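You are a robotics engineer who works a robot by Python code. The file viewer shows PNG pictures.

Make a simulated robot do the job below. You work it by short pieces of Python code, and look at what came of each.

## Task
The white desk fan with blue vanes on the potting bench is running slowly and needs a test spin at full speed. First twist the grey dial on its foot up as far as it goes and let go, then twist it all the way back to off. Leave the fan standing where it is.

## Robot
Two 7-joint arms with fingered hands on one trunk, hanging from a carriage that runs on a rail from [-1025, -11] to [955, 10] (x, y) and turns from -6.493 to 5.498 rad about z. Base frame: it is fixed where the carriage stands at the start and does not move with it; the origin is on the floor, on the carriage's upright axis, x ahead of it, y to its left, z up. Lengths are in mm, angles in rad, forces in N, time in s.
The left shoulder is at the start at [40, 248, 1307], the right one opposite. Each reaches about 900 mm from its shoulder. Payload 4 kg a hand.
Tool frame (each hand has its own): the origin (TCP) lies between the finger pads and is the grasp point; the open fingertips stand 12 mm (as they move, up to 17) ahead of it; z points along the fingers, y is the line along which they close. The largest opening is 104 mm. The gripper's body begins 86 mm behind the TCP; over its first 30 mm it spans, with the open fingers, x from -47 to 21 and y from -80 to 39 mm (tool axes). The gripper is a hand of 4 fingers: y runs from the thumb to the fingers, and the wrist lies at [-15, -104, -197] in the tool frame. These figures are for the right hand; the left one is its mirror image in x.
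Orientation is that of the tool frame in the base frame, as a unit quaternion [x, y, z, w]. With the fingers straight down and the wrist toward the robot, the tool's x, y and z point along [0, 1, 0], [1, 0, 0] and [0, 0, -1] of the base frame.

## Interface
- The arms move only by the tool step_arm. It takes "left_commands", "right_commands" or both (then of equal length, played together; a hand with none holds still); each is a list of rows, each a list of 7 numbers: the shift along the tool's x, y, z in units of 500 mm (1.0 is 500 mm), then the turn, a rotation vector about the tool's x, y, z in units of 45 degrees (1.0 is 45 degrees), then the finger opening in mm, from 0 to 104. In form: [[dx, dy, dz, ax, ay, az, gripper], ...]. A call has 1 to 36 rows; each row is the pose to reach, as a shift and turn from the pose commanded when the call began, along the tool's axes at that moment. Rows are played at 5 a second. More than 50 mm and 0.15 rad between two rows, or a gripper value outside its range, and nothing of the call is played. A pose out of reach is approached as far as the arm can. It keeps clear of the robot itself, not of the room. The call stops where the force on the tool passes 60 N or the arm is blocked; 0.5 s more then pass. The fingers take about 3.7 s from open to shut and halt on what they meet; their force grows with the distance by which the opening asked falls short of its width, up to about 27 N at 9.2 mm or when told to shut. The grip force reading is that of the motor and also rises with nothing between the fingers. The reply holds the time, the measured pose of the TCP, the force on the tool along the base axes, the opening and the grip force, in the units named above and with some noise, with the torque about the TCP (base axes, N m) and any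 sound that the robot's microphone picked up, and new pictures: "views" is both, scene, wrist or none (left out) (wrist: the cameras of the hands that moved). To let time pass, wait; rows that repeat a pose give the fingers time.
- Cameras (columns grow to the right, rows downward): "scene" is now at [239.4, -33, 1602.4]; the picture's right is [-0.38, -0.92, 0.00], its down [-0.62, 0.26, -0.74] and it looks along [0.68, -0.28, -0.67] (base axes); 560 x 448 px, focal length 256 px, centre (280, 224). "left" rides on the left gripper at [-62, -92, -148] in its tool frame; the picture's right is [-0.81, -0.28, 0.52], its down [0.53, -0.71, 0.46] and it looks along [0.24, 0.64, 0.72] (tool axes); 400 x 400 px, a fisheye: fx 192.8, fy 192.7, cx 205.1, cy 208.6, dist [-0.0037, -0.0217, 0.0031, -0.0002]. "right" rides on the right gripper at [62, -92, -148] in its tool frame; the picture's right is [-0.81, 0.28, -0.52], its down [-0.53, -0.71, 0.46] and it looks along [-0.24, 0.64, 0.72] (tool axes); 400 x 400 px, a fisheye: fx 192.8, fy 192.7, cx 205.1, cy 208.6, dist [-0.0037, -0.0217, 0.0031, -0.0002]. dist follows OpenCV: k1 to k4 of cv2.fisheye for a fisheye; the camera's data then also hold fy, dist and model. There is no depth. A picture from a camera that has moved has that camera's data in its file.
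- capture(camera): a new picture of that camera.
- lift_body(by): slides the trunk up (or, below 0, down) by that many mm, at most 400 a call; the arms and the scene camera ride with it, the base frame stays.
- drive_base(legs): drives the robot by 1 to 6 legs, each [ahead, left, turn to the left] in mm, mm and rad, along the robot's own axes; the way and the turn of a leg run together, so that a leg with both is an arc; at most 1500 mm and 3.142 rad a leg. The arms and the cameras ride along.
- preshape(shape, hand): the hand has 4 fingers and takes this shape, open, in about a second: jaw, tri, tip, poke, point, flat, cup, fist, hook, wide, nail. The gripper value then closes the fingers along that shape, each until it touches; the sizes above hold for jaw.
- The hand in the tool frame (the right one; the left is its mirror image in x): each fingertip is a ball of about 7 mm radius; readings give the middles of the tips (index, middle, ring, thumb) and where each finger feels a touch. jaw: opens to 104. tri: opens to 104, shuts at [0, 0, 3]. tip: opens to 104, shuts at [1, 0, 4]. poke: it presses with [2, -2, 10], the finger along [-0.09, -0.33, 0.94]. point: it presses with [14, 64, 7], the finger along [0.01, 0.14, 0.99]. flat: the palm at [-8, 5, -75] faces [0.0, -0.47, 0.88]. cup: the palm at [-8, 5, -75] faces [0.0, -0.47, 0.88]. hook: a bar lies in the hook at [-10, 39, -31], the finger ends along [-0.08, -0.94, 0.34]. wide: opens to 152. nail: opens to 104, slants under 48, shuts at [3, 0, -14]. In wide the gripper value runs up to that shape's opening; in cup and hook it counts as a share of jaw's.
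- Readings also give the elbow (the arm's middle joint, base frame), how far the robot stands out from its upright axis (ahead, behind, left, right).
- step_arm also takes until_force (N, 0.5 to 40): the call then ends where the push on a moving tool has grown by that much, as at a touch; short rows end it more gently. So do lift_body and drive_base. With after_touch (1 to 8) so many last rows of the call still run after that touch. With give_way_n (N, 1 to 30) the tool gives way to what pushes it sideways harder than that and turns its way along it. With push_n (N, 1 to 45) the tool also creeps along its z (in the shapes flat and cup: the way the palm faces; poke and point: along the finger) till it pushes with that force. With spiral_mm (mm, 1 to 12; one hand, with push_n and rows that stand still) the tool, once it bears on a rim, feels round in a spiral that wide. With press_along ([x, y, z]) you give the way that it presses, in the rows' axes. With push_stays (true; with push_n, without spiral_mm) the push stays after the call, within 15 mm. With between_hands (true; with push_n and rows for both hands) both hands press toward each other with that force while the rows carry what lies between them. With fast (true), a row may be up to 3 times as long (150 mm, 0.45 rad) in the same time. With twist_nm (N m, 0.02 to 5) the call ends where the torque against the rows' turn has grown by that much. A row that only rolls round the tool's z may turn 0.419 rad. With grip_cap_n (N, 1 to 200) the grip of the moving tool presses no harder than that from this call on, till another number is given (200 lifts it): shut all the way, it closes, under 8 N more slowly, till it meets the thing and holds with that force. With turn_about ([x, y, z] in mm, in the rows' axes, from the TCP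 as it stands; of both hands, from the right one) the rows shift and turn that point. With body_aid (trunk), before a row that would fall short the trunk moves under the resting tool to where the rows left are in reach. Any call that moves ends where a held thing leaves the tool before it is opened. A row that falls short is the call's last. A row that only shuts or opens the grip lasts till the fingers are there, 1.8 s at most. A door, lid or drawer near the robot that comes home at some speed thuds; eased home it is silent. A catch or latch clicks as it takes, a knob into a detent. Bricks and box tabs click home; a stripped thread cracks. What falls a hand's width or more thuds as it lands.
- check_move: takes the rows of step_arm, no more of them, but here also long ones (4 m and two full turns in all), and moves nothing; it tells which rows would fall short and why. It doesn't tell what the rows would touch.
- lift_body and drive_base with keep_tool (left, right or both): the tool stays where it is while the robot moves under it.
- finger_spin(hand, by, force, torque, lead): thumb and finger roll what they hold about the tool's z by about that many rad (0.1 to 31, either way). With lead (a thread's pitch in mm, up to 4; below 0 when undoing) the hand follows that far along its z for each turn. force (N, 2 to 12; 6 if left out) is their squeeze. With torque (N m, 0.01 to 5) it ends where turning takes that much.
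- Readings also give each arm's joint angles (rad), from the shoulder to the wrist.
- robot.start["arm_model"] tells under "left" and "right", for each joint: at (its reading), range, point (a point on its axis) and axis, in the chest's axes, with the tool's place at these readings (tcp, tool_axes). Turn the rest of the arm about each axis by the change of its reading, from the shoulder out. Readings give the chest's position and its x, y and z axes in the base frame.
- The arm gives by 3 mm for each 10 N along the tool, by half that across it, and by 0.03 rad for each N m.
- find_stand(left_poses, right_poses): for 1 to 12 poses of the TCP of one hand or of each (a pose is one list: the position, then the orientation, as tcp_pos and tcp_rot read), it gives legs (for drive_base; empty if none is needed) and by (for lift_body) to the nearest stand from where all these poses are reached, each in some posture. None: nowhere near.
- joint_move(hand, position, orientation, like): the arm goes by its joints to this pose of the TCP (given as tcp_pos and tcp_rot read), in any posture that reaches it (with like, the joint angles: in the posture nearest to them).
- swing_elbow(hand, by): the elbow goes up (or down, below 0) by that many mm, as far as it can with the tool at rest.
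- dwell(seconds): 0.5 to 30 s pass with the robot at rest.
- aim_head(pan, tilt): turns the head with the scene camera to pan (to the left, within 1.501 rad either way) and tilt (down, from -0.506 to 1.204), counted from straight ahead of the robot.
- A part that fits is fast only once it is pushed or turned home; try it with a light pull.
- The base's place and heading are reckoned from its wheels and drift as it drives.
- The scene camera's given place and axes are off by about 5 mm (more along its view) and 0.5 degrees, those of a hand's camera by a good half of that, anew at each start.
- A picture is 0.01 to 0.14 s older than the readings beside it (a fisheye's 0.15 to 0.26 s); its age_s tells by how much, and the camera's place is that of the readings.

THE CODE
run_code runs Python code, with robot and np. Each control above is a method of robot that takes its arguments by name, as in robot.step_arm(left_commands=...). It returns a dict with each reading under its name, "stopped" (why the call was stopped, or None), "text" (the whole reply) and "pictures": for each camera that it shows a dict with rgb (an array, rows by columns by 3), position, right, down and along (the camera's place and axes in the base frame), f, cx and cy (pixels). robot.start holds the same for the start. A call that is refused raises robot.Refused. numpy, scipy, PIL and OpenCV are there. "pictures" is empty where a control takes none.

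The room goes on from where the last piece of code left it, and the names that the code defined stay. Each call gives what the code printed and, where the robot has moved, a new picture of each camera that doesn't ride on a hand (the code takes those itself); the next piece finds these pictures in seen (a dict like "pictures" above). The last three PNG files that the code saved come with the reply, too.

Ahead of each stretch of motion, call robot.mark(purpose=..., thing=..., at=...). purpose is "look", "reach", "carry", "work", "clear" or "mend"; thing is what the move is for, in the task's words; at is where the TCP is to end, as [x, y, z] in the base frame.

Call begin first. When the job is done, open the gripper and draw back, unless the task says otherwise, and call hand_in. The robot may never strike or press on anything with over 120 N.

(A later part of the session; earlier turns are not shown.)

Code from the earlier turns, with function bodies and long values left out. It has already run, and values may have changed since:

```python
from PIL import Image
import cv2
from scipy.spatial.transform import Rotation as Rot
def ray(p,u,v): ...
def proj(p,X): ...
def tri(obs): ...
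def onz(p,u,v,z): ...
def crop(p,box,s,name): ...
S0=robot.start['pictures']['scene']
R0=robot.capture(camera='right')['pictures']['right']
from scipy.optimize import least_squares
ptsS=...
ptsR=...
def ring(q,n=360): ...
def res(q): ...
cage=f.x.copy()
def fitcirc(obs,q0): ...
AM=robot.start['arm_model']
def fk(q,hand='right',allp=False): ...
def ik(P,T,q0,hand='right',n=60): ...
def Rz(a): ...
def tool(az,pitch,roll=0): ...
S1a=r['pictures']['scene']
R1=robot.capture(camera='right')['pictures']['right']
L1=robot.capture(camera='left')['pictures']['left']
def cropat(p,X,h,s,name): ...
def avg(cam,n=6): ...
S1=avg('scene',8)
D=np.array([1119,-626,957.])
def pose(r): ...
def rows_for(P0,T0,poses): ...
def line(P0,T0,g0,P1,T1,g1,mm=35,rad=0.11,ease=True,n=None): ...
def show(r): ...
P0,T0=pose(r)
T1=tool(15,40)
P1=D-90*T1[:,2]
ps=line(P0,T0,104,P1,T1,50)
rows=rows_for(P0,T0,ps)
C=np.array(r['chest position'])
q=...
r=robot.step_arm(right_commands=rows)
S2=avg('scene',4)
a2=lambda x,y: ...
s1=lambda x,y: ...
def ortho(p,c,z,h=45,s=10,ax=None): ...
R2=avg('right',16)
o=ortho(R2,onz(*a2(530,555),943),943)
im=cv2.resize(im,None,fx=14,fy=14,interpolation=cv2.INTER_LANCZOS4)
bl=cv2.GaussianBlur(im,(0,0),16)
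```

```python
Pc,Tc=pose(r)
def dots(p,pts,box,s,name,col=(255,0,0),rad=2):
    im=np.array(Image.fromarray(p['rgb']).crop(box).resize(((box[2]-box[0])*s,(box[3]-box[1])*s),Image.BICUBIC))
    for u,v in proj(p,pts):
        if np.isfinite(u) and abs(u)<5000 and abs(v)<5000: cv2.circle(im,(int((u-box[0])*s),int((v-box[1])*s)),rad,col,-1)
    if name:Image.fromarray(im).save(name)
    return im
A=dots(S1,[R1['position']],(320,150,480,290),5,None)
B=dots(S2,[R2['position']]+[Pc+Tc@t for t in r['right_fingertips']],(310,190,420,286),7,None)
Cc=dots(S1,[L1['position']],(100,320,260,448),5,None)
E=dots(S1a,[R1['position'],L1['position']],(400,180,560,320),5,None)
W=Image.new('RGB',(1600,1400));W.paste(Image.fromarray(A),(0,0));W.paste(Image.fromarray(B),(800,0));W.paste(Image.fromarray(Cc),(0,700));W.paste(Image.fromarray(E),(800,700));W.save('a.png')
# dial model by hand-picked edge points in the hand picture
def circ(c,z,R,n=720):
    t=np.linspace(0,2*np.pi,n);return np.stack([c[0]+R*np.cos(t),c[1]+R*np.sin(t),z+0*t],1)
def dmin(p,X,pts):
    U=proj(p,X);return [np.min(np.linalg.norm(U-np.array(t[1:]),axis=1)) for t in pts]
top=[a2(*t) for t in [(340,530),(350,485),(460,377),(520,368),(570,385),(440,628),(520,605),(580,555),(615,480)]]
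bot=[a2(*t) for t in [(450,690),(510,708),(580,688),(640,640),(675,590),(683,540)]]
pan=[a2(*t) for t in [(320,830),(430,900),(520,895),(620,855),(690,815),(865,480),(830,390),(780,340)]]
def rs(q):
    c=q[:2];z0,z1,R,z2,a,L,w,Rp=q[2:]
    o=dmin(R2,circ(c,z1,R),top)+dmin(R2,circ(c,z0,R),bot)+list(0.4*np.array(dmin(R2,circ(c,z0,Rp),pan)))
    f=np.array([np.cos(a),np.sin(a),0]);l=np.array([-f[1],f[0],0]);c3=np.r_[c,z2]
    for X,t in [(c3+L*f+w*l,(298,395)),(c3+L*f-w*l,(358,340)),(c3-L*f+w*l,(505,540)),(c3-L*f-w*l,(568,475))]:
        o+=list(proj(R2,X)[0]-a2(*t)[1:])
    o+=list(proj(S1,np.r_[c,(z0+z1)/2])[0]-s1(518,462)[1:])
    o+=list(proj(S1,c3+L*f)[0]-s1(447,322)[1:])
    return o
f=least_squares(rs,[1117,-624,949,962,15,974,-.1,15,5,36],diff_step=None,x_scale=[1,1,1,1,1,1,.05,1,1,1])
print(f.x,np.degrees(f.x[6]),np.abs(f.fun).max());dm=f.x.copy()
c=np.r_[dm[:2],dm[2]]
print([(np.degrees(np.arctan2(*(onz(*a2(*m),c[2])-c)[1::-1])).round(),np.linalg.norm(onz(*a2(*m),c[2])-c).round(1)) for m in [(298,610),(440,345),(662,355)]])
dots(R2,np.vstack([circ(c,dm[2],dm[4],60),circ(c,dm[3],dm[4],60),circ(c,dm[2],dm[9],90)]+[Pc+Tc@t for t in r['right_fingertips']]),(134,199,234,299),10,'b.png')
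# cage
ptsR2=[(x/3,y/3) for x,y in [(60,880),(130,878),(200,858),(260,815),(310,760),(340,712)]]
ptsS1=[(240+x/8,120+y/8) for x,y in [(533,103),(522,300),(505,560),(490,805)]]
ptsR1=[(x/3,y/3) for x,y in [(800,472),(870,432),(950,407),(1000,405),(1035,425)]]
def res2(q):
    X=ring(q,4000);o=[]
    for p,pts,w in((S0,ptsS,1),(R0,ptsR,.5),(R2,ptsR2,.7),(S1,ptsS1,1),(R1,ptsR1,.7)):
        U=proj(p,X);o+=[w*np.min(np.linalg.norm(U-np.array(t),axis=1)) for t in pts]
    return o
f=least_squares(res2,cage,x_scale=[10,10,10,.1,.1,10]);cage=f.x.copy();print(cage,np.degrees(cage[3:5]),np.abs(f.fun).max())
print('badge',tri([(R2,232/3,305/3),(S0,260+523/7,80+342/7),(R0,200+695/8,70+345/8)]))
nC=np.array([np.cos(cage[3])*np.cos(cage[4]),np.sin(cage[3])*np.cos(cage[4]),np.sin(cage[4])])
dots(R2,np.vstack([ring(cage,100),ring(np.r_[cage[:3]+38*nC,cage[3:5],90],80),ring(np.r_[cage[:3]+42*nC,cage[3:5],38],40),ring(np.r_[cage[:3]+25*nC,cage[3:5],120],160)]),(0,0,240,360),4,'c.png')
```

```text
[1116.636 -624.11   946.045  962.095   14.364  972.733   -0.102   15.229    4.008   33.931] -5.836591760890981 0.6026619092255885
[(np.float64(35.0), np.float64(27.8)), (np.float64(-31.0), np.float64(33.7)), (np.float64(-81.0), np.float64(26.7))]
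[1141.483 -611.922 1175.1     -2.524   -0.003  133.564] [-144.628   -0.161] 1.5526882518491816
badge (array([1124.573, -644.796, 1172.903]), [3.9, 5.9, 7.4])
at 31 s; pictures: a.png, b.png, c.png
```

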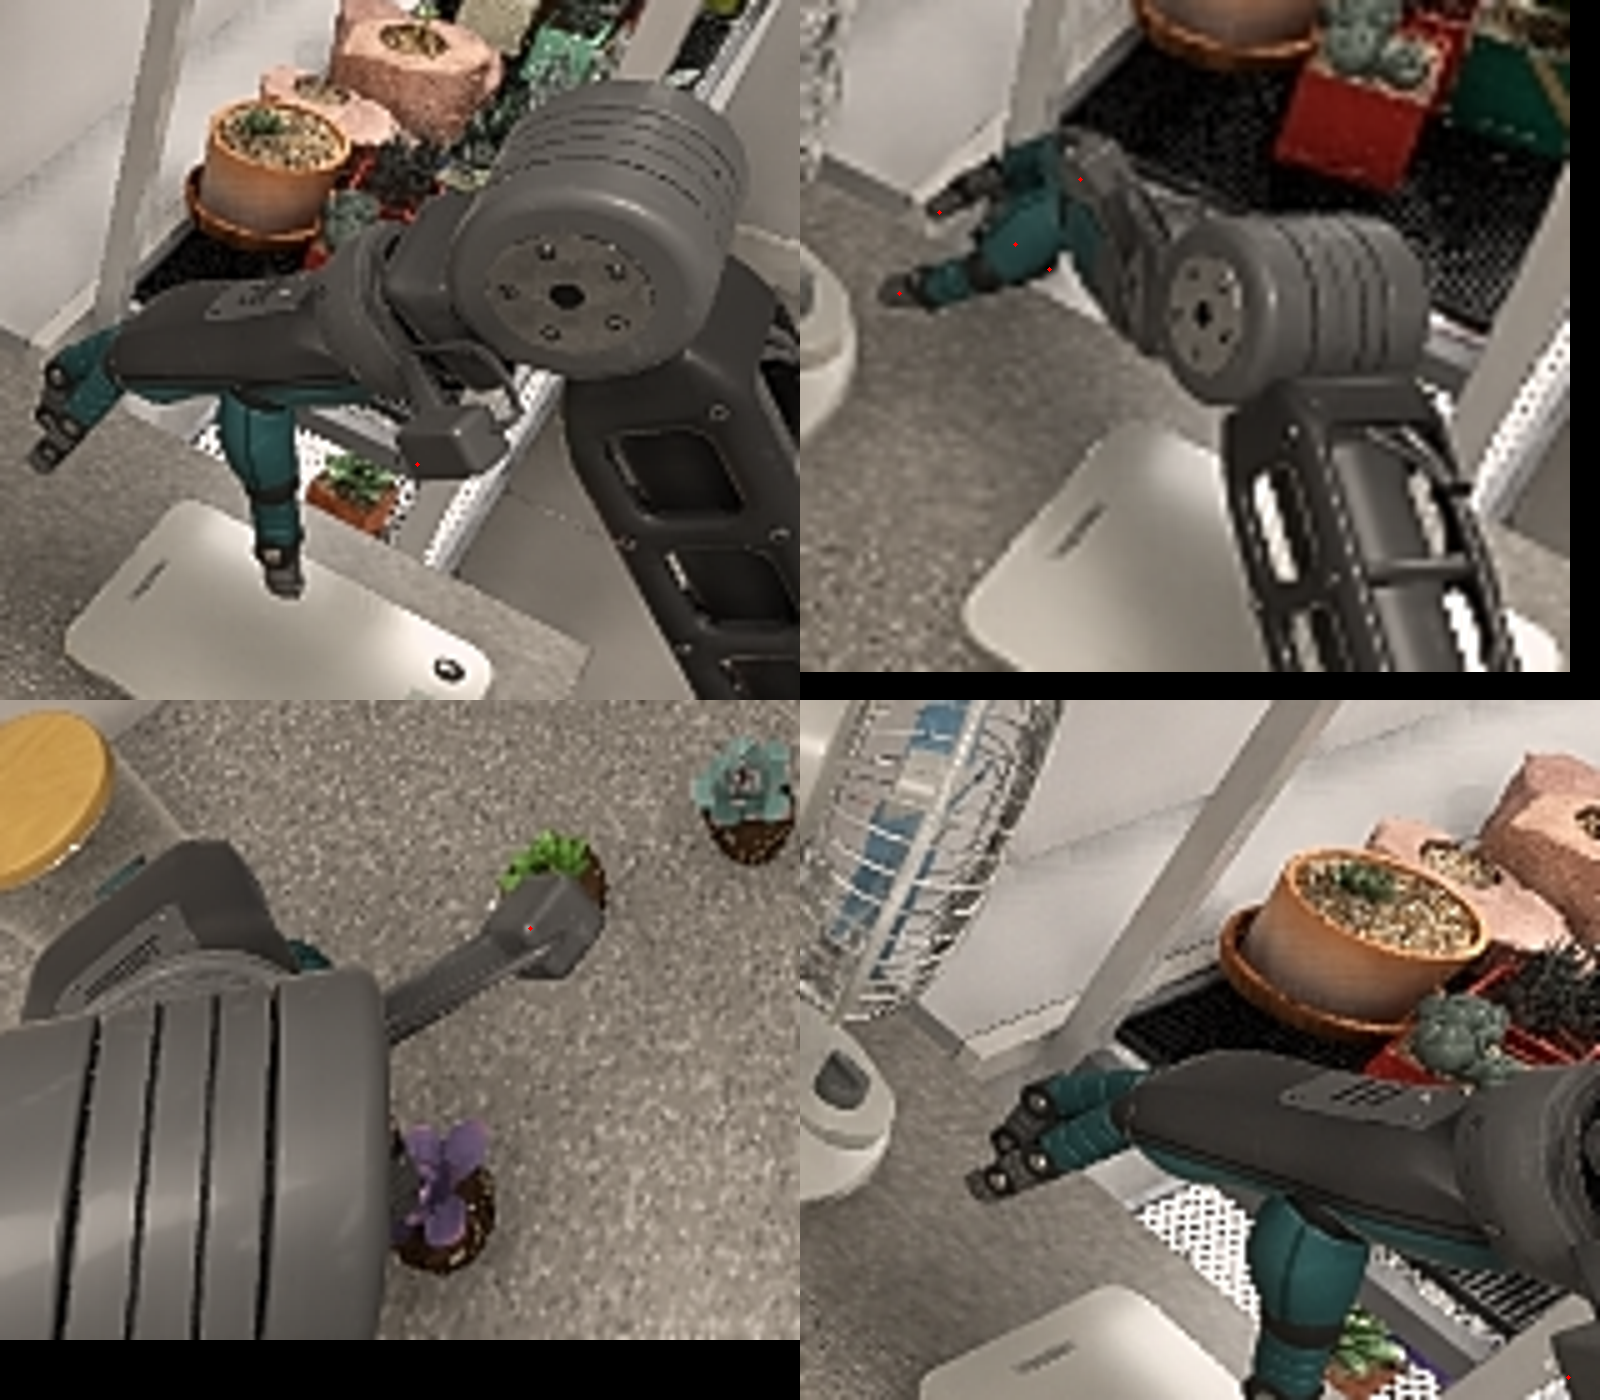

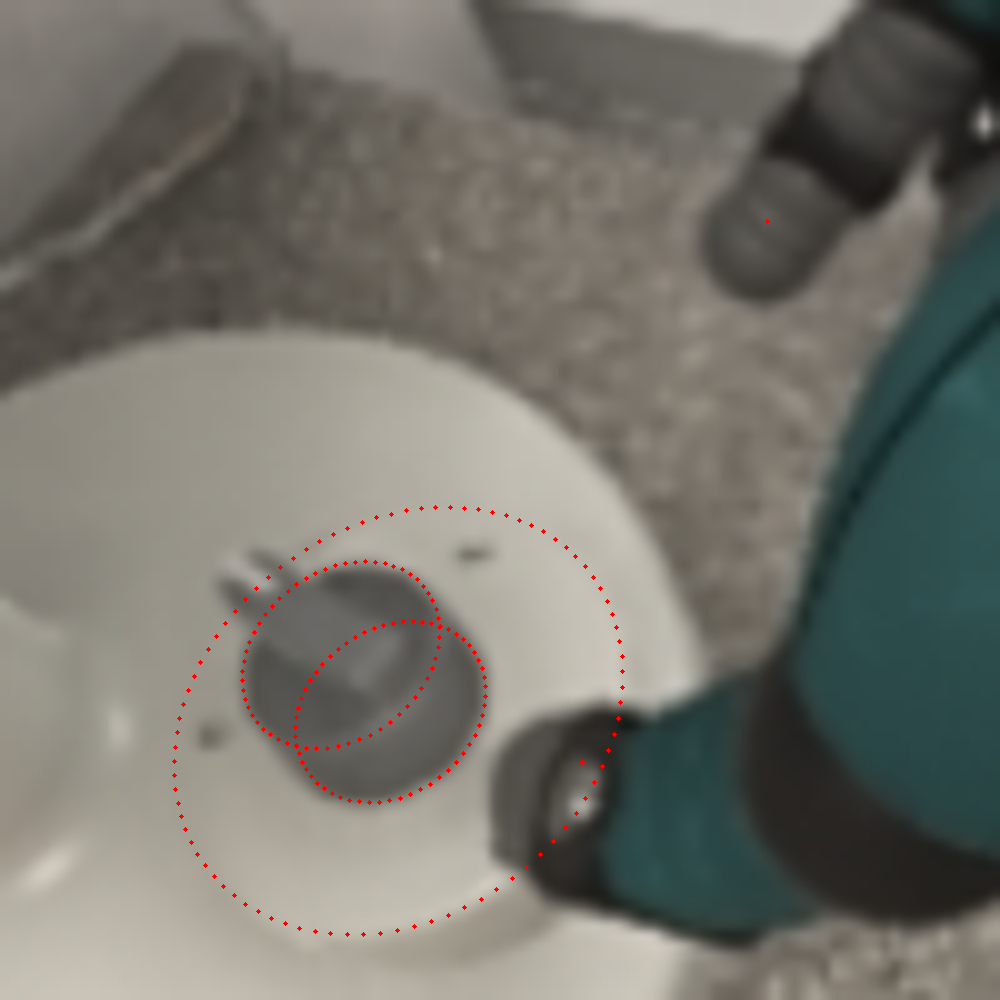

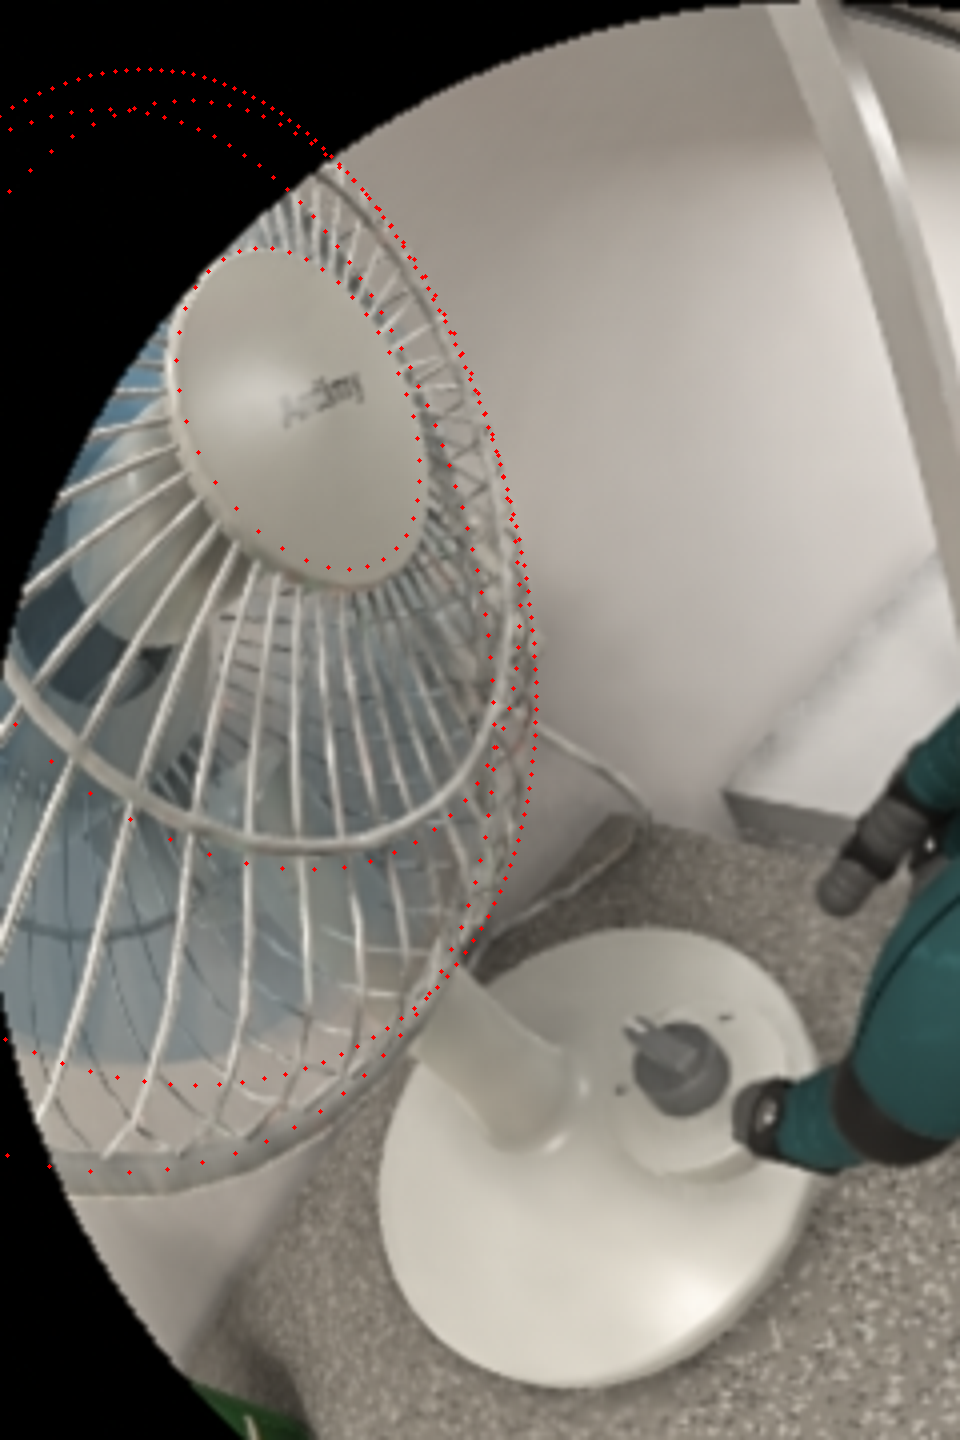

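```python
prof=np.array([(0,45),(38,43),(88,39),(110,34),(122,25),(130,13),(136,2),(136,-2),(130,-15),(120,-30),(100,-44),(0,-48)],float)
prof=np.vstack([np.linspace(a,b,30) for a,b in zip(prof[:-1],prof[1:])])
def dcage(X):
    d=X-cage[:3];h=d@nC;rr=np.linalg.norm(d-h*nC)
    return -cv2.pointPolygonTest(prof.astype(np.float32),(float(rr),float(h)),True)
# hand outline in the tool frame from the side view
Pj,Tj=np.array([884.2,-456.9,1162.6]),Rot.from_quat([0.708,0.706,0,0]).as_matrix()
def intool(p,u,v,x,P,T):
    o,d=ray(p,u,v);o=T.T@(o-P);d=T.T@d;return (o+d*(x-o[0])/d[0]).round()
for n,(u,v) in dict(knuck=(112,365),pip=(65,428),dip=(45,460),back=(250,350),flange=(350,330)).items():print(n,intool(S1,320+u/5,150+v/5,18,Pj,Tj))
parts=dict(cam=([65,-100,-157],20),knuck=([12,30,-72],14),pip=([8,38,-30],10),wrist=([-15,-104,-197],60),thumb=([8,-30,-70],17))
G=np.array([1116.6,-624.1,957])
for p in (30,35,40,45,50):
    print('pitch',p)
    for az in (-20,-10,0,10,35,60,80,95):
        T=tool(az,p);P=G-3.5*T[:,2]
        print('  ',az,{k:round(dcage(P+T@np.array(v[0],float))-v[1]) for k,v in parts.items()})
q0=np.array(r['right_joint angles'])
for cx,hd,cz in [(538,0,1307),(600,0,1307),(650,0,1307),(600,.3,1307),(650,.3,1307),(700,.3,1307),(650,.3,1250),(700,0,1307)]:
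    C=np.array([cx,7,cz]);H=Rz(hd);q=q0.copy();last=None
    for az in range(0,120,2):
        T=tool(az,38);P=G-3.5*T[:,2]
        q,e,pts=ik(H.T@(P-C),H.T@T,q)
        if az==0:e0=(H@pts[3]+C).round()
        if e>2e-3:break
        last=(az,q.copy())
    print(cx,hd,cz,last,e0)
```

```text
knuck [ 18.  32. -85.]
pip [ 18.  47. -38.]
dip [ 18.  54. -13.]
back [  18.  -20. -124.]
flange [  18.  -51. -151.]
pitch 30
   -20 {'cam': 14, 'knuck': 66, 'pip': 77, 'wrist': 61, 'thumb': 45}
   -10 {'cam': 25, 'knuck': 68, 'pip': 76, 'wrist': 73, 'thumb': 50}
   0 {'cam': 36, 'knuck': 70, 'pip': 76, 'wrist': 84, 'thumb': 55}
   10 {'cam': 49, 'knuck': 70, 'pip': 74, 'wrist': 96, 'thumb': 58}
   35 {'cam': 82, 'knuck': 66, 'pip': 68, 'wrist': 124, 'thumb': 67}
   60 {'cam': 107, 'knuck': 56, 'pip': 61, 'wrist': 142, 'thumb': 70}
   80 {'cam': 114, 'knuck': 47, 'pip': 55, 'wrist': 137, 'thumb': 68}
   95 {'cam': 108, 'knuck': 40, 'pip': 52, 'wrist': 123, 'thumb': 64}
pitch 35
   -20 {'cam': 1, 'knuck': 61, 'pip': 75, 'wrist': 47, 'thumb': 39}
   -10 {'cam': 10, 'knuck': 63, 'pip': 74, 'wrist': 59, 'thumb': 44}
   0 {'cam': 22, 'knuck': 64, 'pip': 73, 'wrist': 70, 'thumb': 48}
   10 {'cam': 35, 'knuck': 64, 'pip': 71, 'wrist': 83, 'thumb': 52}
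   35 {'cam': 69, 'knuck': 59, 'pip': 65, 'wrist': 113, 'thumb': 60}
   60 {'cam': 96, 'knuck': 49, 'pip': 58, 'wrist': 131, 'thumb': 64}
   80 {'cam': 104, 'knuck': 41, 'pip': 52, 'wrist': 128, 'thumb': 62}
   95 {'cam': 101, 'knuck': 33, 'pip': 50, 'wrist': 115, 'thumb': 58}
pitch 40
   -20 {'cam': -10, 'knuck': 55, 'pip': 72, 'wrist': 32, 'thumb': 33}
   -10 {'cam': -4, 'knuck': 57, 'pip': 72, 'wrist': 44, 'thumb': 37}
   0 {'cam': 8, 'knuck': 58, 'pip': 70, 'wrist': 56, 'thumb': 42}
   10 {'cam': 20, 'knuck': 58, 'pip': 69, 'wrist': 69, 'thumb': 46}
   35 {'cam': 55, 'knuck': 53, 'pip': 63, 'wrist': 101, 'thumb': 54}
   60 {'cam': 84, 'knuck': 43, 'pip': 55, 'wrist': 121, 'thumb': 58}
   80 {'cam': 95, 'knuck': 34, 'pip': 50, 'wrist': 119, 'thumb': 57}
   95 {'cam': 94, 'knuck': 27, 'pip': 47, 'wrist': 106, 'thumb': 53}
pitch 45
   -20 {'cam': -19, 'knuck': 50, 'pip': 70, 'wrist': 17, 'thumb': 27}
   -10 {'cam': -19, 'knuck': 51, 'pip': 69, 'wrist': 29, 'thumb': 31}
   0 {'cam': -7, 'knuck': 52, 'pip': 68, 'wrist': 41, 'thumb': 36}
   10 {'cam': 5, 'knuck': 51, 'pip': 66, 'wrist': 54, 'thumb': 39}
   35 {'cam': 41, 'knuck': 46, 'pip': 60, 'wrist': 88, 'thumb': 47}
   60 {'cam': 71, 'knuck': 36, 'pip': 52, 'wrist': 110, 'thumb': 52}
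   80 {'cam': 85, 'knuck': 28, 'pip': 47, 'wrist': 110, 'thumb': 51}
   95 {'cam': 86, 'knuck': 21, 'pip': 45, 'wrist': 98, 'thumb': 48}
pitch 50
   -20 {'cam': -25, 'knuck': 45, 'pip': 68, 'wrist': 1, 'thumb': 21}
   -10 {'cam': -28, 'knuck': 46, 'pip': 67, 'wrist': 14, 'thumb': 25}
   0 {'cam': -21, 'knuck': 46, 'pip': 66, 'wrist': 25, 'thumb': 29}
   10 {'cam': -9, 'knuck': 45, 'pip': 64, 'wrist': 40, 'thumb': 33}
   35 {'cam': 27, 'knuck': 39, 'pip': 57, 'wrist': 75, 'thumb': 41}
   60 {'cam': 59, 'knuck': 30, 'pip': 50, 'wrist': 99, 'thumb': 46}
   80 {'cam': 75, 'knuck': 22, 'pip': 45, 'wrist': 100, 'thumb': 46}
   95 {'cam': 79, 'knuck': 16, 'pip': 43, 'wrist': 90, 'thumb': 44}
538 0 1307 (70, array([ 0.767,  0.798,  0.338,  0.335,  1.356, -1.267, -0.507])) [ 687. -293. 1004.]
600 0 1307 (80, array([ 0.658,  0.861,  0.321,  0.384,  1.461, -1.461, -0.597])) [ 700. -282.  989.]
650 0 1307 (88, array([ 0.587,  0.912,  0.289,  0.394,  1.541, -1.604, -0.684])) [ 710. -275.  983.]
600 0.3 1307 (86, array([ 0.162,  1.103,  0.683,  0.254,  1.673, -1.6  , -0.759])) [ 706. -278.  987.]
650 0.3 1307 (92, array([-0.098,  1.069,  0.799,  0.402,  1.774, -1.697, -0.776])) [ 716. -267.  988.]
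700 0.3 1307 (100, array([-0.184,  1.092,  0.787,  0.364,  1.815, -1.829, -0.901])) [ 725. -257.  995.]
650 0.3 1250 (100, array([ 0.059,  1.181,  0.716,  0.317,  1.699, -1.857, -0.803])) [ 726. -283.  933.]
700 0 1307 (96, array([ 0.511,  0.958,  0.259,  0.406,  1.611, -1.736, -0.775])) [ 720. -265.  983.]
at 31 s; pictures: none, as the robot has not moved
```

```python
for cx,hd,cz in [(538,.3,1307),(538,.5,1307),(580,.3,1307),(580,.4,1307),(580,.5,1307),(580,.7,1307),(580,.4,1280)]:
    C=np.array([cx,7,cz]);H=Rz(hd);q=q0.copy();last=None
    for az in range(0,120,2):
        T=tool(az,36);P=G-3.5*T[:,2]
        q,e,pts=ik(H.T@(P-C),H.T@T,q)
        if az==0:e0=(H@pts[3]+C).round()
        if e>2e-3:break
        last=(az,q.copy())
    print(cx,hd,cz,last,e0,'left',(H@[458,-29,-209]+C).round(),(H@[217,186,-264]+C).round())
print(robot.find_stand(right_poses=[list(G)+list(Rot.from_matrix(tool(a,36)).as_quat()) for a in (-5,20,50,82)])['text'])
print('jar top',tri([(S1,104,341),(S0,532/3,542/3),(R1,244/3,222/3)]))
print('green pot corners',[onz(S1,u,v,985).round() for u,v in [(304,368),(322,347),(351,365),(332,391)]])
print('red pot corners',[onz(S1,u,v,985).round() for u,v in [(333,335),(351,316),(378,333),(361,357)]])
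print('yellow',[onz(S1,u,v,985).round() for u,v in [(280,309),(295,290),(320,303),(305,325)]])
print('pots',[onz(S0,u/3,v/3,985).round() for u,v in [(455,685),(330,692),(190,750)]],'box',[onz(S0,u/3,v/3,912).round() for u,v in [(222,695),(325,668)]])
```

```text
538 0.3 1307 (74, array([ 0.164,  1.017,  0.753,  0.407,  1.641, -1.39 , -0.549])) [ 694. -283.  991.] left [ 984.  115. 1098.] [ 690.  249. 1043.]
538 0.5 1307 (74, array([-0.279,  1.058,  1.192,  0.3  ,  1.72 , -1.452, -0.636])) [ 701. -275.  992.] left [ 954.  201. 1098.] [ 639.  274. 1043.]
580 0.3 1307 (80, array([ 0.051,  1.034,  0.78 ,  0.414,  1.713, -1.505, -0.617])) [ 701. -277.  987.] left [1026.  115. 1098.] [ 732.  249. 1043.]
580 0.4 1307 (80, array([-0.184,  1.043,  1.006,  0.385,  1.753, -1.533, -0.65 ])) [ 705. -273.  988.] left [1013.  159. 1098.] [ 707.  263. 1043.]
580 0.5 1307 (78, array([-0.437,  0.982,  1.251,  0.428,  1.793, -1.527, -0.636])) [ 707. -270.  992.] left [ 996.  201. 1098.] [ 681.  274. 1043.]
580 0.7 1307 (72, array([-0.76 ,  0.824,  1.594,  0.42 ,  1.853, -1.502, -0.635])) [ 710. -263. 1005.] left [ 949.  280. 1098.] [ 626.  289. 1043.]
580 0.4 1280 (84, array([-0.097,  1.13 ,  0.973,  0.279,  1.7  , -1.621, -0.69 ])) [ 708. -279.  962.] left [1013.  159. 1071.] [ 707.  263. 1016.]
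legs: [[287.5, 3.4, 0.0]]
by: -200.0
jar top (array([1202.307,   11.775, 1040.583]), [2.5, 1.1, 1.5])
green pot corners [array([ 849., -247.,  985.]), array([ 845., -311.,  985.]), array([ 774., -321.,  985.]), array([ 778., -251.,  985.])]
red pot corners [array([ 841., -352.,  985.]), array([ 833., -425.,  985.]), array([ 761., -429.,  985.]), array([ 765., -351.,  985.])]
yellow [array([ 983., -319.,  985.]), array([ 989., -390.,  985.]), array([ 914., -403.,  985.]), array([ 907., -328.,  985.])]
pots [array([1017.,  133.,  985.]), array([1060.,  267.,  985.]), array([1018.,  400.,  985.])] box [array([1205.,  431.,  912.]), array([1212.,  312.,  912.])]
at 33 s; pictures: scene
```

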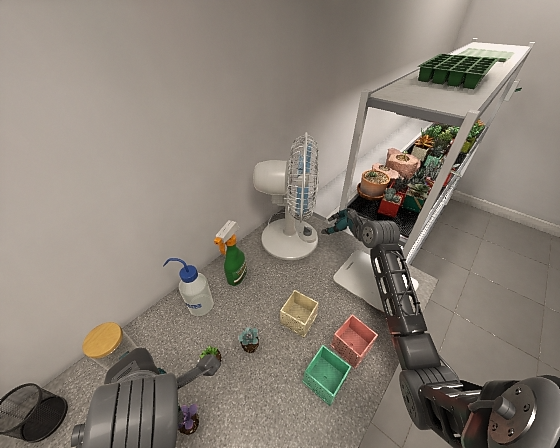

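```python
def ik_elb(P,T,q0,ez,n=200):
    rg=np.array(AM['right']['range'])
    def rs(q):
        p,t,pts,axs=fk(q,'right',True)
        return np.r_[(P-p),300*Rot.from_matrix(T@t.T).as_rotvec(),0.2*(pts[3][2]-ez)]
    f=least_squares(rs,q0,bounds=(rg[:,0],rg[:,1]));return f.x,np.abs(f.fun).max()
for ez in (1080,1120,1160):
    C=np.array([538.5,6,1307.]);q,e=ik_elb(Pc-C,Tc,q0,ez-1307);print('elbow',ez,q,e,(fk(q,'right',True)[2][3]+C).round())
    for cx in np.linspace(538,633,6):
        C=np.array([cx,7,1307.]);q,e,pts=ik(Pc-C,Tc,q)
    print(' after drive',q,(pts[3]+C).round())
    Tg=tool(80,36)
    for P,T,g in line(Pc,Tc,50,G-3.5*Tg[:,2],Tg,50,n=20):q,e,pts=ik(P-C,T,q)
    for az in range(80,-11,-5):
        T=tool(az,36);P=G-3.5*T[:,2];q,e,pts=ik(P-C,T,q)
        if az%20==0:print('  ',az,round(e,3),q,(pts[3]+C).round(),(pts[5]+C).round())
```

```text
elbow 1080 [-0.288  0.74   0.535  1.739  0.499 -0.784  1.448] 2.8421709430404007e-13 [ 539. -473. 1080.]
 after drive [-0.603  0.617  0.784  1.938  0.633 -0.742  1.353] [ 548. -447. 1087.]
   80 0.0 [ 0.364  0.98   0.077  0.601  1.97  -1.378 -0.533] [ 765. -512. 1151.] [ 984. -775. 1063.]
   60 0.0 [-0.224  0.963  0.383  1.153  2.036 -0.881 -0.178] [ 662. -514. 1129.] [ 940. -720. 1063.]
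   40 0.0 [-0.589  0.998  0.459  1.491  1.828 -0.363  0.344] [ 605. -521. 1155.] [ 918. -654. 1063.]
   20 0.005 [-1.122  1.317  0.548  1.719  2.832  0.367 -0.119] [ 625. -559. 1255.] [ 920. -584. 1063.]
   0 0.222 [-1.067  1.446  0.417  1.846  2.832  0.869 -0.009] [ 662. -565. 1269.] [ 944. -517. 1063.]
elbow 1120 [-0.413  0.892  0.491  1.739  0.493 -0.706  1.659] 1.1550813528707715e-13 [ 526. -504. 1120.]
 after drive [-0.752  0.734  0.776  1.938  0.601 -0.653  1.548] [ 534. -475. 1127.]
   80 0.0 [ 0.363  1.022 -0.053  0.601  2.106 -1.343 -0.551] [ 762. -517. 1158.] [ 984. -775. 1063.]
   60 0.0 [-0.289  1.062  0.285  1.153  2.241 -0.799 -0.248] [ 658. -529. 1154.] [ 940. -720. 1063.]
   40 0.0 [-0.711  1.124  0.424  1.491  2.148 -0.244  0.168] [ 610. -539. 1191.] [ 918. -654. 1063.]
   20 0.005 [-1.122  1.317  0.548  1.719  2.832  0.367 -0.119] [ 625. -559. 1255.] [ 920. -584. 1063.]
   0 0.222 [-1.067  1.446  0.417  1.846  2.832  0.869 -0.009] [ 662. -565. 1269.] [ 944. -517. 1063.]
elbow 1160 [-0.539  1.03   0.475  1.74   0.465 -0.639  1.865] 2.8421709430404007e-12 [ 522. -528. 1160.]
 after drive [-0.884  0.829  0.788  1.938  0.549 -0.585  1.727] [ 530. -495. 1161.]
   80 0.0 [ 0.363  1.023 -0.056  0.601  2.109 -1.342 -0.552] [ 762. -517. 1159.] [ 984. -775. 1063.]
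   60 0.0 [-0.29   1.064  0.283  1.153  2.246 -0.797 -0.25 ] [ 658. -529. 1155.] [ 940. -720. 1063.]
   40 0.0 [-0.713  1.126  0.424  1.491  2.155 -0.242  0.163] [ 610. -540. 1192.] [ 918. -654. 1063.]
   20 0.005 [-1.122  1.317  0.548  1.719  2.832  0.367 -0.119] [ 625. -559. 1255.] [ 920. -584. 1063.]
   0 0.222 [-1.067  1.446  0.417  1.846  2.832  0.869 -0.009] [ 662. -565. 1269.] [ 944. -517. 1063.]
at 33 s; pictures: none, as the robot has not moved
```

```python
boxes=[((774,849),(-321,-247)),((761,841),(-429,-351)),((907,989),(-403,-319))]
def dpots(X):
    return min(np.linalg.norm([max(a[0]-X[0],0,X[0]-a[1]),max(b[0]-X[1],0,X[1]-b[1]),max(X[2]-987,0)]) for a,b in boxes)
def armclear(pts):
    return min(dpots(X) for X in np.vstack([np.linspace(pts[3],pts[4],8),np.linspace(pts[4],pts[5],15)]))
for CX in (633,):
  for ez in (1010,1025,1040,1060):
    C=np.array([538.5,6,1307.]);q,e=ik_elb(Pc-C,Tc,q0,ez-1307);print('elbow',ez)
    for cx in np.linspace(538,CX,10):
        C=np.array([cx,7,1307.]);q,e,pts=ik(Pc-C,Tc,q)
    print(' after drive',q,(pts[3]+C).round(),round(armclear(pts+C)))
    Tg=tool(80,36)
    for P,T,g in line(Pc,Tc,50,G-3.5*Tg[:,2],Tg,50,n=30):q,e,pts=ik(P-C,T,q)
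    for az in range(80,-11,-2):
        T=tool(az,36);P=G-3.5*T[:,2];q,e,pts=ik(P-C,T,q)
        if az%20==0 or az==-10:print('  ',az,round(e,3),q,(pts[3]+C).round(),round(armclear(pts+C)))
print('fixed elbow height')
for ez in (1050,1080,1110):
    q=q0.copy()
    for az in (60,40,30,20,10,0,-10):
        T=tool(az,36);P=G-3.5*T[:,2];q,e=ik_elb(P-C,T,q,ez-1307);pts=fk(q,'right',True)[2]
        print(ez,az,round(e,1),q,(pts[3]+C).round(),round(armclear(pts+C)))
C=np.array(r['chest position']);pts=fk(q0,'right',True)[2]+C
dots(S2,np.vstack([pts,np.linspace(pts[4],pts[5],8)]),(320,190,560,448),5,'a.png',rad=4);print(np.linalg.norm(pts-S2['position'],axis=1),(pts-S2['position'])@S2['along'])
```

```text
elbow 1010
 after drive [-0.172  0.27   0.921  1.938  0.586 -1.026  0.84 ] [ 639. -351. 1002.] 61
   80 0.0 [ 0.433  0.834  0.496  0.601  1.49  -1.516 -0.511] [ 784. -491. 1130.] 156
   60 0.0 [ 0.053  0.65   0.724  1.153  1.442 -1.214 -0.113] [ 709. -454. 1063.] 93
   40 0.0 [-0.102  0.477  0.782  1.491  1.176 -0.94   0.28 ] [ 666. -409. 1028.] 68
   20 0.0 [-0.097  0.27   0.791  1.719  0.661 -0.815  0.727] [ 665. -349. 1000.] 20
   0 0.0 [ 0.071 -0.005  0.832  1.837  0.063 -0.805  1.028] [ 717. -263.  985.] 4
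   -10 0.0 [ 0.186 -0.139  0.871  1.851 -0.24  -0.776  1.156] [ 753. -220.  992.] 6
elbow 1025
 after drive [-0.318  0.382  0.859  1.938  0.622 -0.931  1.005] [ 601. -384. 1023.] 95
   80 0.0 [ 0.401  0.881  0.362  0.601  1.649 -1.469 -0.511] [ 777. -498. 1136.] 164
   60 0.0 [-0.041  0.741  0.615  1.153  1.615 -1.107 -0.108] [ 689. -473. 1079.] 122
   40 0.0 [-0.239  0.609  0.673  1.491  1.323 -0.784  0.348] [ 636. -443. 1053.] 111
   20 0.0 [-0.224  0.402  0.691  1.719  0.681 -0.712  0.915] [ 631. -386. 1018.] 56
   0 0.0 [-0.032  0.099  0.736  1.837  0.046 -0.797  1.217] [ 685. -294.  986.] 3
   -10 0.0 [ 0.08  -0.039  0.762  1.851 -0.257 -0.81   1.341] [ 721. -250.  985.] 1
elbow 1040
 after drive [-0.414  0.46   0.826  1.938  0.635 -0.867  1.118] [ 579. -406. 1042.] 118
   80 0.0 [ 0.384  0.912  0.274  0.601  1.752 -1.438 -0.515] [ 772. -503. 1140.] 170
   60 0.0 [-0.1    0.805  0.544  1.153  1.734 -1.036 -0.117] [ 678. -486. 1092.] 142
   40 0.0 [-0.336  0.712  0.603  1.491  1.436 -0.667  0.382] [ 620. -467. 1078.] 140
   20 0.0 [-0.305  0.496  0.632  1.719  0.677 -0.642  1.052] [ 613. -412. 1036.] 80
   0 0.0 [-0.096  0.173  0.677  1.837  0.033 -0.794  1.344] [ 667. -316.  990.] 7
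   -10 0.0 [ 0.013  0.036  0.694  1.851 -0.263 -0.834  1.464] [ 701. -273.  984.] 5
elbow 1060
 after drive [-0.516  0.544  0.8    1.938  0.639 -0.799  1.242] [ 560. -428. 1065.] 141
   80 0.0 [ 0.372  0.945  0.18   0.601  1.858 -1.408 -0.522] [ 769. -507. 1145.] 176
   60 0.0 [-0.158  0.875  0.471  1.153  1.866 -0.964 -0.137] [ 669. -499. 1108.] 163
   40 0.0 [-0.446  0.836  0.531  1.491  1.582 -0.531  0.397] [ 608. -492. 1110.] 172
   20 0.0 [-0.387  0.597  0.578  1.719  0.655 -0.571  1.21 ] [ 599. -438. 1058.] 105
   0 0.0 [-0.16   0.255  0.619  1.837  0.019 -0.791  1.479] [ 648. -340.  998.] 17
   -10 0.0 [-0.053  0.121  0.625  1.851 -0.265 -0.86   1.594] [ 681. -298.  986.] 3
fixed elbow height
1050 60 0.0 [ 0.18   0.547  0.868  1.153  1.229 -1.346 -0.146] [ 740. -430. 1050.] 64
1050 40 0.0 [-0.223  0.593  0.685  1.491  1.306 -0.803  0.341] [ 639. -439. 1050.] 106
1050 30 0.0 [-0.31   0.576  0.646  1.618  1.053 -0.652  0.696] [ 616. -433. 1050.] 106
1050 20 0.0 [-0.36   0.564  0.595  1.719  0.665 -0.594  1.156] [ 603. -429. 1050.] 97
1050 10 0.0 [-0.378  0.564  0.527  1.793  0.263 -0.649  1.617] [ 599. -428. 1050.] 86
1050 0 0.0 [-0.365  0.578  0.442  1.837 -0.033 -0.794  1.968] [ 604. -430. 1050.] 75
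1050 -10 0.0 [-0.32   0.604  0.343  1.851 -0.216 -0.985  2.211] [ 618. -434. 1050.] 67
1080 60 0.0 [-0.047  0.747  0.609  1.153  1.626 -1.1   -0.109] [ 688. -475. 1080.] 124
1080 40 0.0 [-0.345  0.722  0.596  1.491  1.447 -0.656  0.384] [ 619. -469. 1080.] 143
1080 30 0.0 [-0.42   0.701  0.576  1.618  1.098 -0.527  0.817] [ 600. -463. 1080.] 137
1080 20 0.0 [-0.459  0.69   0.534  1.719  0.614 -0.51   1.37 ] [ 590. -460. 1080.] 126
1080 10 0.0 [-0.466  0.695  0.47   1.793  0.2   -0.617  1.845] [ 589. -460. 1080.] 113
1080 0 0.0 [-0.44   0.715  0.384  1.837 -0.052 -0.799  2.162] [ 598. -463. 1080.] 103
1080 -10 0.0 [-0.379  0.746  0.277  1.851 -0.188 -1.013  2.373] [ 614. -468. 1080.] 95
1110 60 0.0 [-0.165  0.884  0.462  1.153  1.882 -0.955 -0.14 ] [ 668. -501. 1110.] 165
1110 40 0.0 [-0.447  0.837  0.531  1.491  1.583 -0.53   0.397] [ 608. -493. 1110.] 172
1110 30 0.0 [-0.516  0.815  0.524  1.618  1.117 -0.416  0.939] [ 592. -488. 1110.] 162
1110 20 0.0 [-0.548  0.806  0.49   1.719  0.528 -0.443  1.596] [ 585. -485. 1110.] 149
1110 10 0.0 [-0.545  0.814  0.427  1.793  0.133 -0.597  2.059] [ 586. -486. 1110.] 136
1110 0 0.0 [-0.506  0.839  0.338  1.837 -0.067 -0.807  2.334] [ 597. -489. 1110.] 122
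1110 -10 0.0 [-0.426  0.875  0.221  1.851 -0.16  -1.034  2.516] [ 616. -495. 1110.] 112
[361.434 389.598 473.476 680.096 691.418 714.739 757.906] [174.924 214.816 297.33  506.231 576.644 665.835 717.827]
at 33 s; pictures: a.png
```

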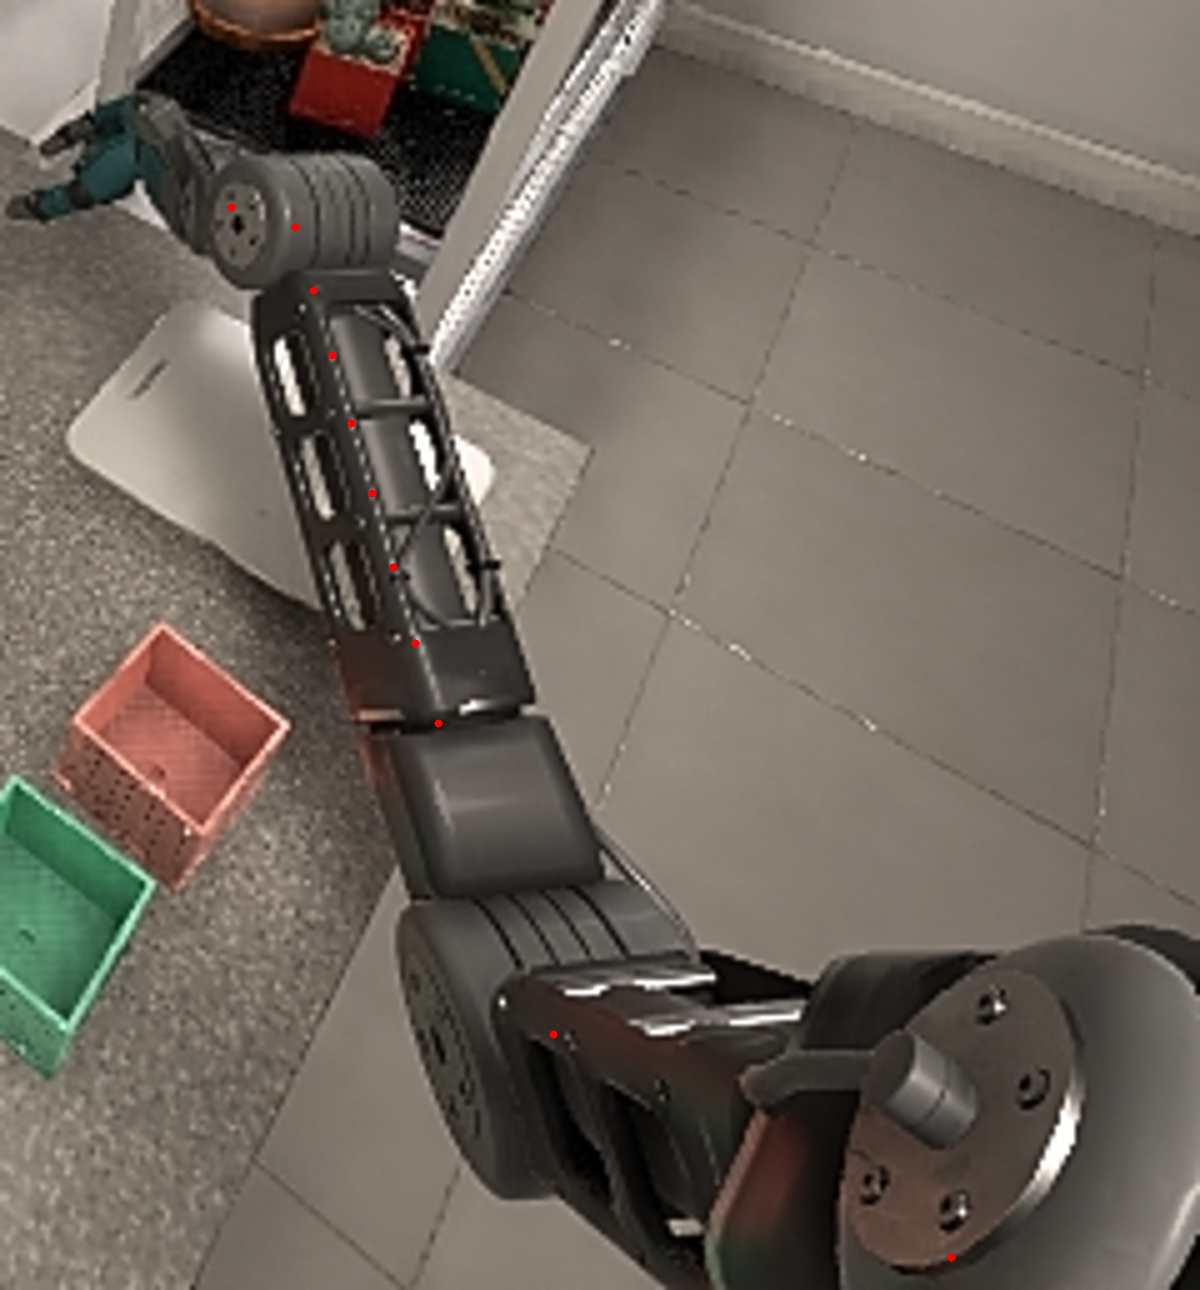

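```python
robot.mark(purpose='reach',thing='grey dial on the foot of the fan',at=[1116,-627,959])
r=robot.swing_elbow(hand='right',by=50);show(r)
r=robot.drive_base(legs=[[125,0,0]],keep_tool='right');print(r['text'])
```

```text
stopped: None
clock: 34.6
right_tcp_pos: [1051.6, -643.8, 1014.5]
right_tcp_rot: [0.899, 0.119, 0.418, -0.057]
right_ft_force: [0.8, -0.8, -0.8]
right_wrist_torque: [-0.03, 0.0, -0.01]
right_gripper_width: 50.4
right_gripper_force: 0.1
right_shape: tip
right_fingertips: [[0.2, 32.0, 4.3], [-8.6, -3.9, -46.9], [-24.8, -7.0, -55.0], [0.4, -33.1, 2.6]]
right_joint angles: [-0.187, 0.623, 0.574, 1.74, 0.482, -0.846, 1.292]
right_elbow: [554.4, -445.2, 1053.9]
robot x, y, heading: [537.9, 4.7, -0.002]
chest position: [538.7, 6.1, 1307.2]
clock: 38.3
left_tcp_pos: [1119.8, -23.3, 1097.7]
left_tcp_rot: [0.708, 0.706, -0.001, 0.0]
left_ft_force: [-0.7, -0.3, 0.2]
left_wrist_torque: [0.0, 0.03, 0.01]
left_gripper_width: 103.7
left_gripper_force: 0.0
left_shape: jaw
left_fingertips: [[-6.2, 57.6, 3.1], [11.0, 59.2, 3.9], [28.0, 60.3, 0.5], [-0.4, -58.3, 1.7]]
left_joint angles: [0.518, -0.124, -0.731, 2.03, -0.195, -2.009, 0.637]
left_elbow: [882.6, 194.2, 1042.2]
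right_tcp_pos: [1049.7, -644.1, 1014.7]
right_tcp_rot: [0.899, 0.12, 0.417, -0.056]
right_ft_force: [-0.1, 0.0, 0.2]
right_wrist_torque: [-0.02, 0.0, -0.01]
right_gripper_width: 50.4
right_gripper_force: 0.1
right_shape: tip
right_fingertips: [[0.2, 32.0, 4.3], [-8.6, -3.9, -46.9], [-24.8, -7.0, -55.0], [0.4, -33.1, 2.6]]
right_joint angles: [-0.567, 0.48, 0.866, 1.99, 0.695, -0.803, 1.166]
right_elbow: [567.9, -412.9, 1063.5]
trunk travel left (down, up): [-509.0, 254.0]
robot x, y, heading: [661.5, 7.4, -0.003]
stands out: [535.0, 168.0, 311.0, 711.0]
chest position: [661.5, 5.9, 1306.8]
chest axes: [[1.0, -0.0024, 0.0], [0.0024, 1.0, -0.0001], [0.0, 0.0001, 1.0]]
head pan, tilt: [-0.848, 0.74]
at 38 s; pictures: scene
```

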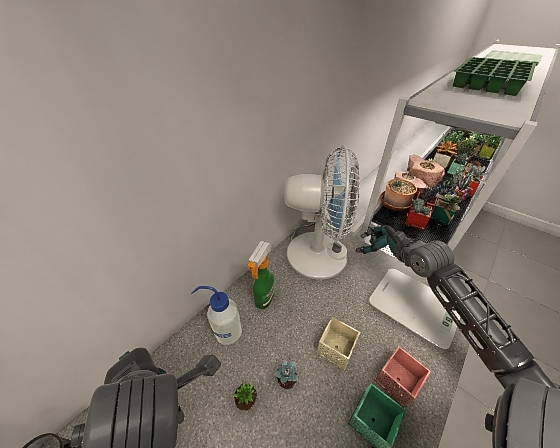

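```python
R3=avg('right',6);S3=avg('scene',4)
print('shift in hand picture',cv2.phaseCorrelate(R2['rgb'][225:300,100:180,1].astype(np.float32),R3['rgb'][225:300,100:180,1].astype(np.float32),cv2.createHanningWindow((80,75),cv2.CV_32F)),proj(R3,G)-proj(R2,G))
P0,T0=pose(r);C=np.array(r['chest position'])
PIT=36;AZ=85
Tg=tool(AZ,PIT);Pg=G-3.5*Tg[:,2]
Pp=Pg-22*Tg[:,2]+[0,0,8]
ps=line(P0,T0,50,Pp,Tg,46)
rows=rows_for(P0,T0,ps)
more=line(Pp,Tg,46,Pg,Tg,46,n=2)+[(G-3.5*tool(a,PIT)[:,2],tool(a,PIT),46) for a in range(80,-1,-5)]
print(len(rows),robot.check_move(right_commands=rows_for(P0,T0,ps+more))['text'])
q=np.array(r['right_joint angles'])
for P,T,g in ps+more:
    q,e,pts=ik(P-C,T,q)
    print(round(np.degrees(np.arctan2(T[1,2],T[0,2]))),round(e,3),q,(pts[3]+C).round(),round(armclear(pts+C)),{k:round(dcage(P+T@np.array(v[0],float))-v[1]) for k,v in parts.items()})
```

```text
shift in hand picture ((-0.7967279911991909, 0.10319819352859838), 0.8285809904734294) [[-0.601 -1.02 ]]
12 every row is in reach
right fingertips at the last pose, as now bent (base frame): [[1117.0, -655.0, 957.0], [1070.0, -619.0, 980.0], [1054.0, -616.0, 971.0], [1116.0, -590.0, 957.0]]
19 0.0 [-0.6    0.519  0.87   1.951  0.807 -0.762  1.089] [ 565. -424. 1073.] 145 {'cam': 89, 'knuck': 94, 'pip': 79, 'wrist': 133, 'thumb': 80}
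24 0.0 [-0.637  0.579  0.868  1.894  0.967 -0.714  0.971] [ 564. -440. 1087.] 160 {'cam': 93, 'knuck': 89, 'pip': 74, 'wrist': 137, 'thumb': 80}
30 0.0 [-0.669  0.65   0.86   1.818  1.176 -0.674  0.799] [ 566. -457. 1103.] 177 {'cam': 99, 'knuck': 84, 'pip': 69, 'wrist': 142, 'thumb': 79}
36 0.0 [-0.671  0.717  0.844  1.724  1.411 -0.676  0.573] [ 575. -473. 1114.] 190 {'cam': 104, 'knuck': 78, 'pip': 63, 'wrist': 147, 'thumb': 78}
43 0.0 [-0.621  0.769  0.818  1.613  1.611 -0.744  0.34 ] [ 592. -484. 1118.] 195 {'cam': 109, 'knuck': 70, 'pip': 57, 'wrist': 150, 'thumb': 77}
51 0.0 [-0.536  0.816  0.777  1.486  1.752 -0.853  0.141] [ 615. -494. 1118.] 193 {'cam': 113, 'knuck': 62, 'pip': 52, 'wrist': 153, 'thumb': 75}
58 0.0 [-0.433  0.87   0.714  1.345  1.853 -0.975 -0.025] [ 641. -503. 1121.] 189 {'cam': 116, 'knuck': 53, 'pip': 46, 'wrist': 153, 'thumb': 72}
65 0.0 [-0.309  0.927  0.622  1.193  1.928 -1.097 -0.167] [ 670. -513. 1127.] 186 {'cam': 117, 'knuck': 46, 'pip': 43, 'wrist': 151, 'thumb': 68}
71 0.0 [-0.157  0.978  0.499  1.029  1.978 -1.217 -0.293] [ 702. -520. 1136.] 184 {'cam': 117, 'knuck': 41, 'pip': 41, 'wrist': 147, 'thumb': 65}
77 0.0 [ 0.03   1.014  0.353  0.856  1.994 -1.335 -0.406] [ 735. -523. 1145.] 186 {'cam': 116, 'knuck': 37, 'pip': 40, 'wrist': 142, 'thumb': 62}
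82 0.0 [ 0.242  1.025  0.207  0.672  1.968 -1.449 -0.51 ] [ 770. -523. 1156.] 193 {'cam': 114, 'knuck': 33, 'pip': 39, 'wrist': 137, 'thumb': 60}
85 0.0 [ 0.468  1.017  0.078  0.47   1.902 -1.548 -0.614] [ 805. -520. 1170.] 204 {'cam': 112, 'knuck': 31, 'pip': 38, 'wrist': 132, 'thumb': 58}
85 0.0 [ 0.396  1.002  0.107  0.534  1.925 -1.516 -0.599] [ 796. -518. 1160.] 194 {'cam': 107, 'knuck': 34, 'pip': 44, 'wrist': 127, 'thumb': 59}
85 0.0 [ 0.341  0.986  0.128  0.585  1.939 -1.487 -0.59 ] [ 789. -515. 1151.] 186 {'cam': 102, 'knuck': 37, 'pip': 51, 'wrist': 123, 'thumb': 60}
80 0.0 [ 0.141  0.988  0.233  0.766  2.002 -1.362 -0.491] [ 755. -517. 1140.] 177 {'cam': 102, 'knuck': 39, 'pip': 52, 'wrist': 126, 'thumb': 61}
75 0.0 [-0.015  0.977  0.325  0.907  2.03  -1.244 -0.408] [ 728. -517. 1133.] 174 {'cam': 101, 'knuck': 42, 'pip': 53, 'wrist': 129, 'thumb': 62}
70 0.0 [-0.143  0.958  0.404  1.028  2.033 -1.131 -0.329] [ 704. -515. 1128.] 174 {'cam': 100, 'knuck': 44, 'pip': 54, 'wrist': 130, 'thumb': 63}
65 0.0 [-0.247  0.934  0.469  1.135  2.019 -1.022 -0.249] [ 684. -511. 1124.] 176 {'cam': 97, 'knuck': 46, 'pip': 56, 'wrist': 130, 'thumb': 63}
60 0.0 [-0.336  0.908  0.518  1.233  1.991 -0.913 -0.163] [ 665. -508. 1121.] 177 {'cam': 93, 'knuck': 48, 'pip': 57, 'wrist': 129, 'thumb': 63}
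55 0.0 [-0.413  0.886  0.553  1.323  1.952 -0.804 -0.07 ] [ 648. -504. 1120.] 179 {'cam': 89, 'knuck': 50, 'pip': 59, 'wrist': 128, 'thumb': 63}
50 0.0 [-0.485  0.871  0.574  1.406  1.902 -0.691  0.037] [ 633. -501. 1121.] 182 {'cam': 84, 'knuck': 52, 'pip': 60, 'wrist': 125, 'thumb': 62}
45 0.0 [-0.558  0.868  0.583  1.483  1.837 -0.571  0.167] [ 619. -501. 1126.] 185 {'cam': 79, 'knuck': 54, 'pip': 62, 'wrist': 121, 'thumb': 61}
40 0.0 [-0.641  0.888  0.579  1.554  1.748 -0.439  0.34 ] [ 607. -505. 1138.] 190 {'cam': 73, 'knuck': 56, 'pip': 63, 'wrist': 116, 'thumb': 60}
35 0.0 [-0.757  0.949  0.565  1.619  1.587 -0.279  0.624] [ 600. -516. 1161.] 199 {'cam': 66, 'knuck': 58, 'pip': 65, 'wrist': 110, 'thumb': 59}
30 0.0 [-0.777  0.933  0.565  1.679  1.129 -0.249  1.111] [ 594. -513. 1160.] 191 {'cam': 59, 'knuck': 59, 'pip': 66, 'wrist': 104, 'thumb': 58}
25 0.0 [-0.643  0.772  0.585  1.733  0.857 -0.394  1.238] [ 590. -481. 1115.] 155 {'cam': 52, 'knuck': 61, 'pip': 67, 'wrist': 98, 'thumb': 56}
20 0.0 [-0.55   0.648  0.603  1.781  0.659 -0.501  1.323] [ 593. -452. 1082.] 123 {'cam': 45, 'knuck': 62, 'pip': 69, 'wrist': 92, 'thumb': 54}
15 0.0 [-0.474  0.543  0.615  1.822  0.489 -0.588  1.392] [ 601. -425. 1056.] 93 {'cam': 39, 'knuck': 62, 'pip': 70, 'wrist': 86, 'thumb': 52}
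10 0.0 [-0.406  0.45   0.622  1.857  0.335 -0.661  1.451] [ 612. -400. 1036.] 66 {'cam': 32, 'knuck': 63, 'pip': 71, 'wrist': 80, 'thumb': 51}
5 0.0 [-0.343  0.366  0.625  1.884  0.19  -0.725  1.505] [ 625. -375. 1019.] 41 {'cam': 25, 'knuck': 63, 'pip': 72, 'wrist': 73, 'thumb': 49}
0 0.0 [-0.284  0.29   0.625  1.905  0.049 -0.78   1.556] [ 640. -352. 1006.] 24 {'cam': 19, 'knuck': 63, 'pip': 72, 'wrist': 67, 'thumb': 47}
at 42 s; pictures: scene
```

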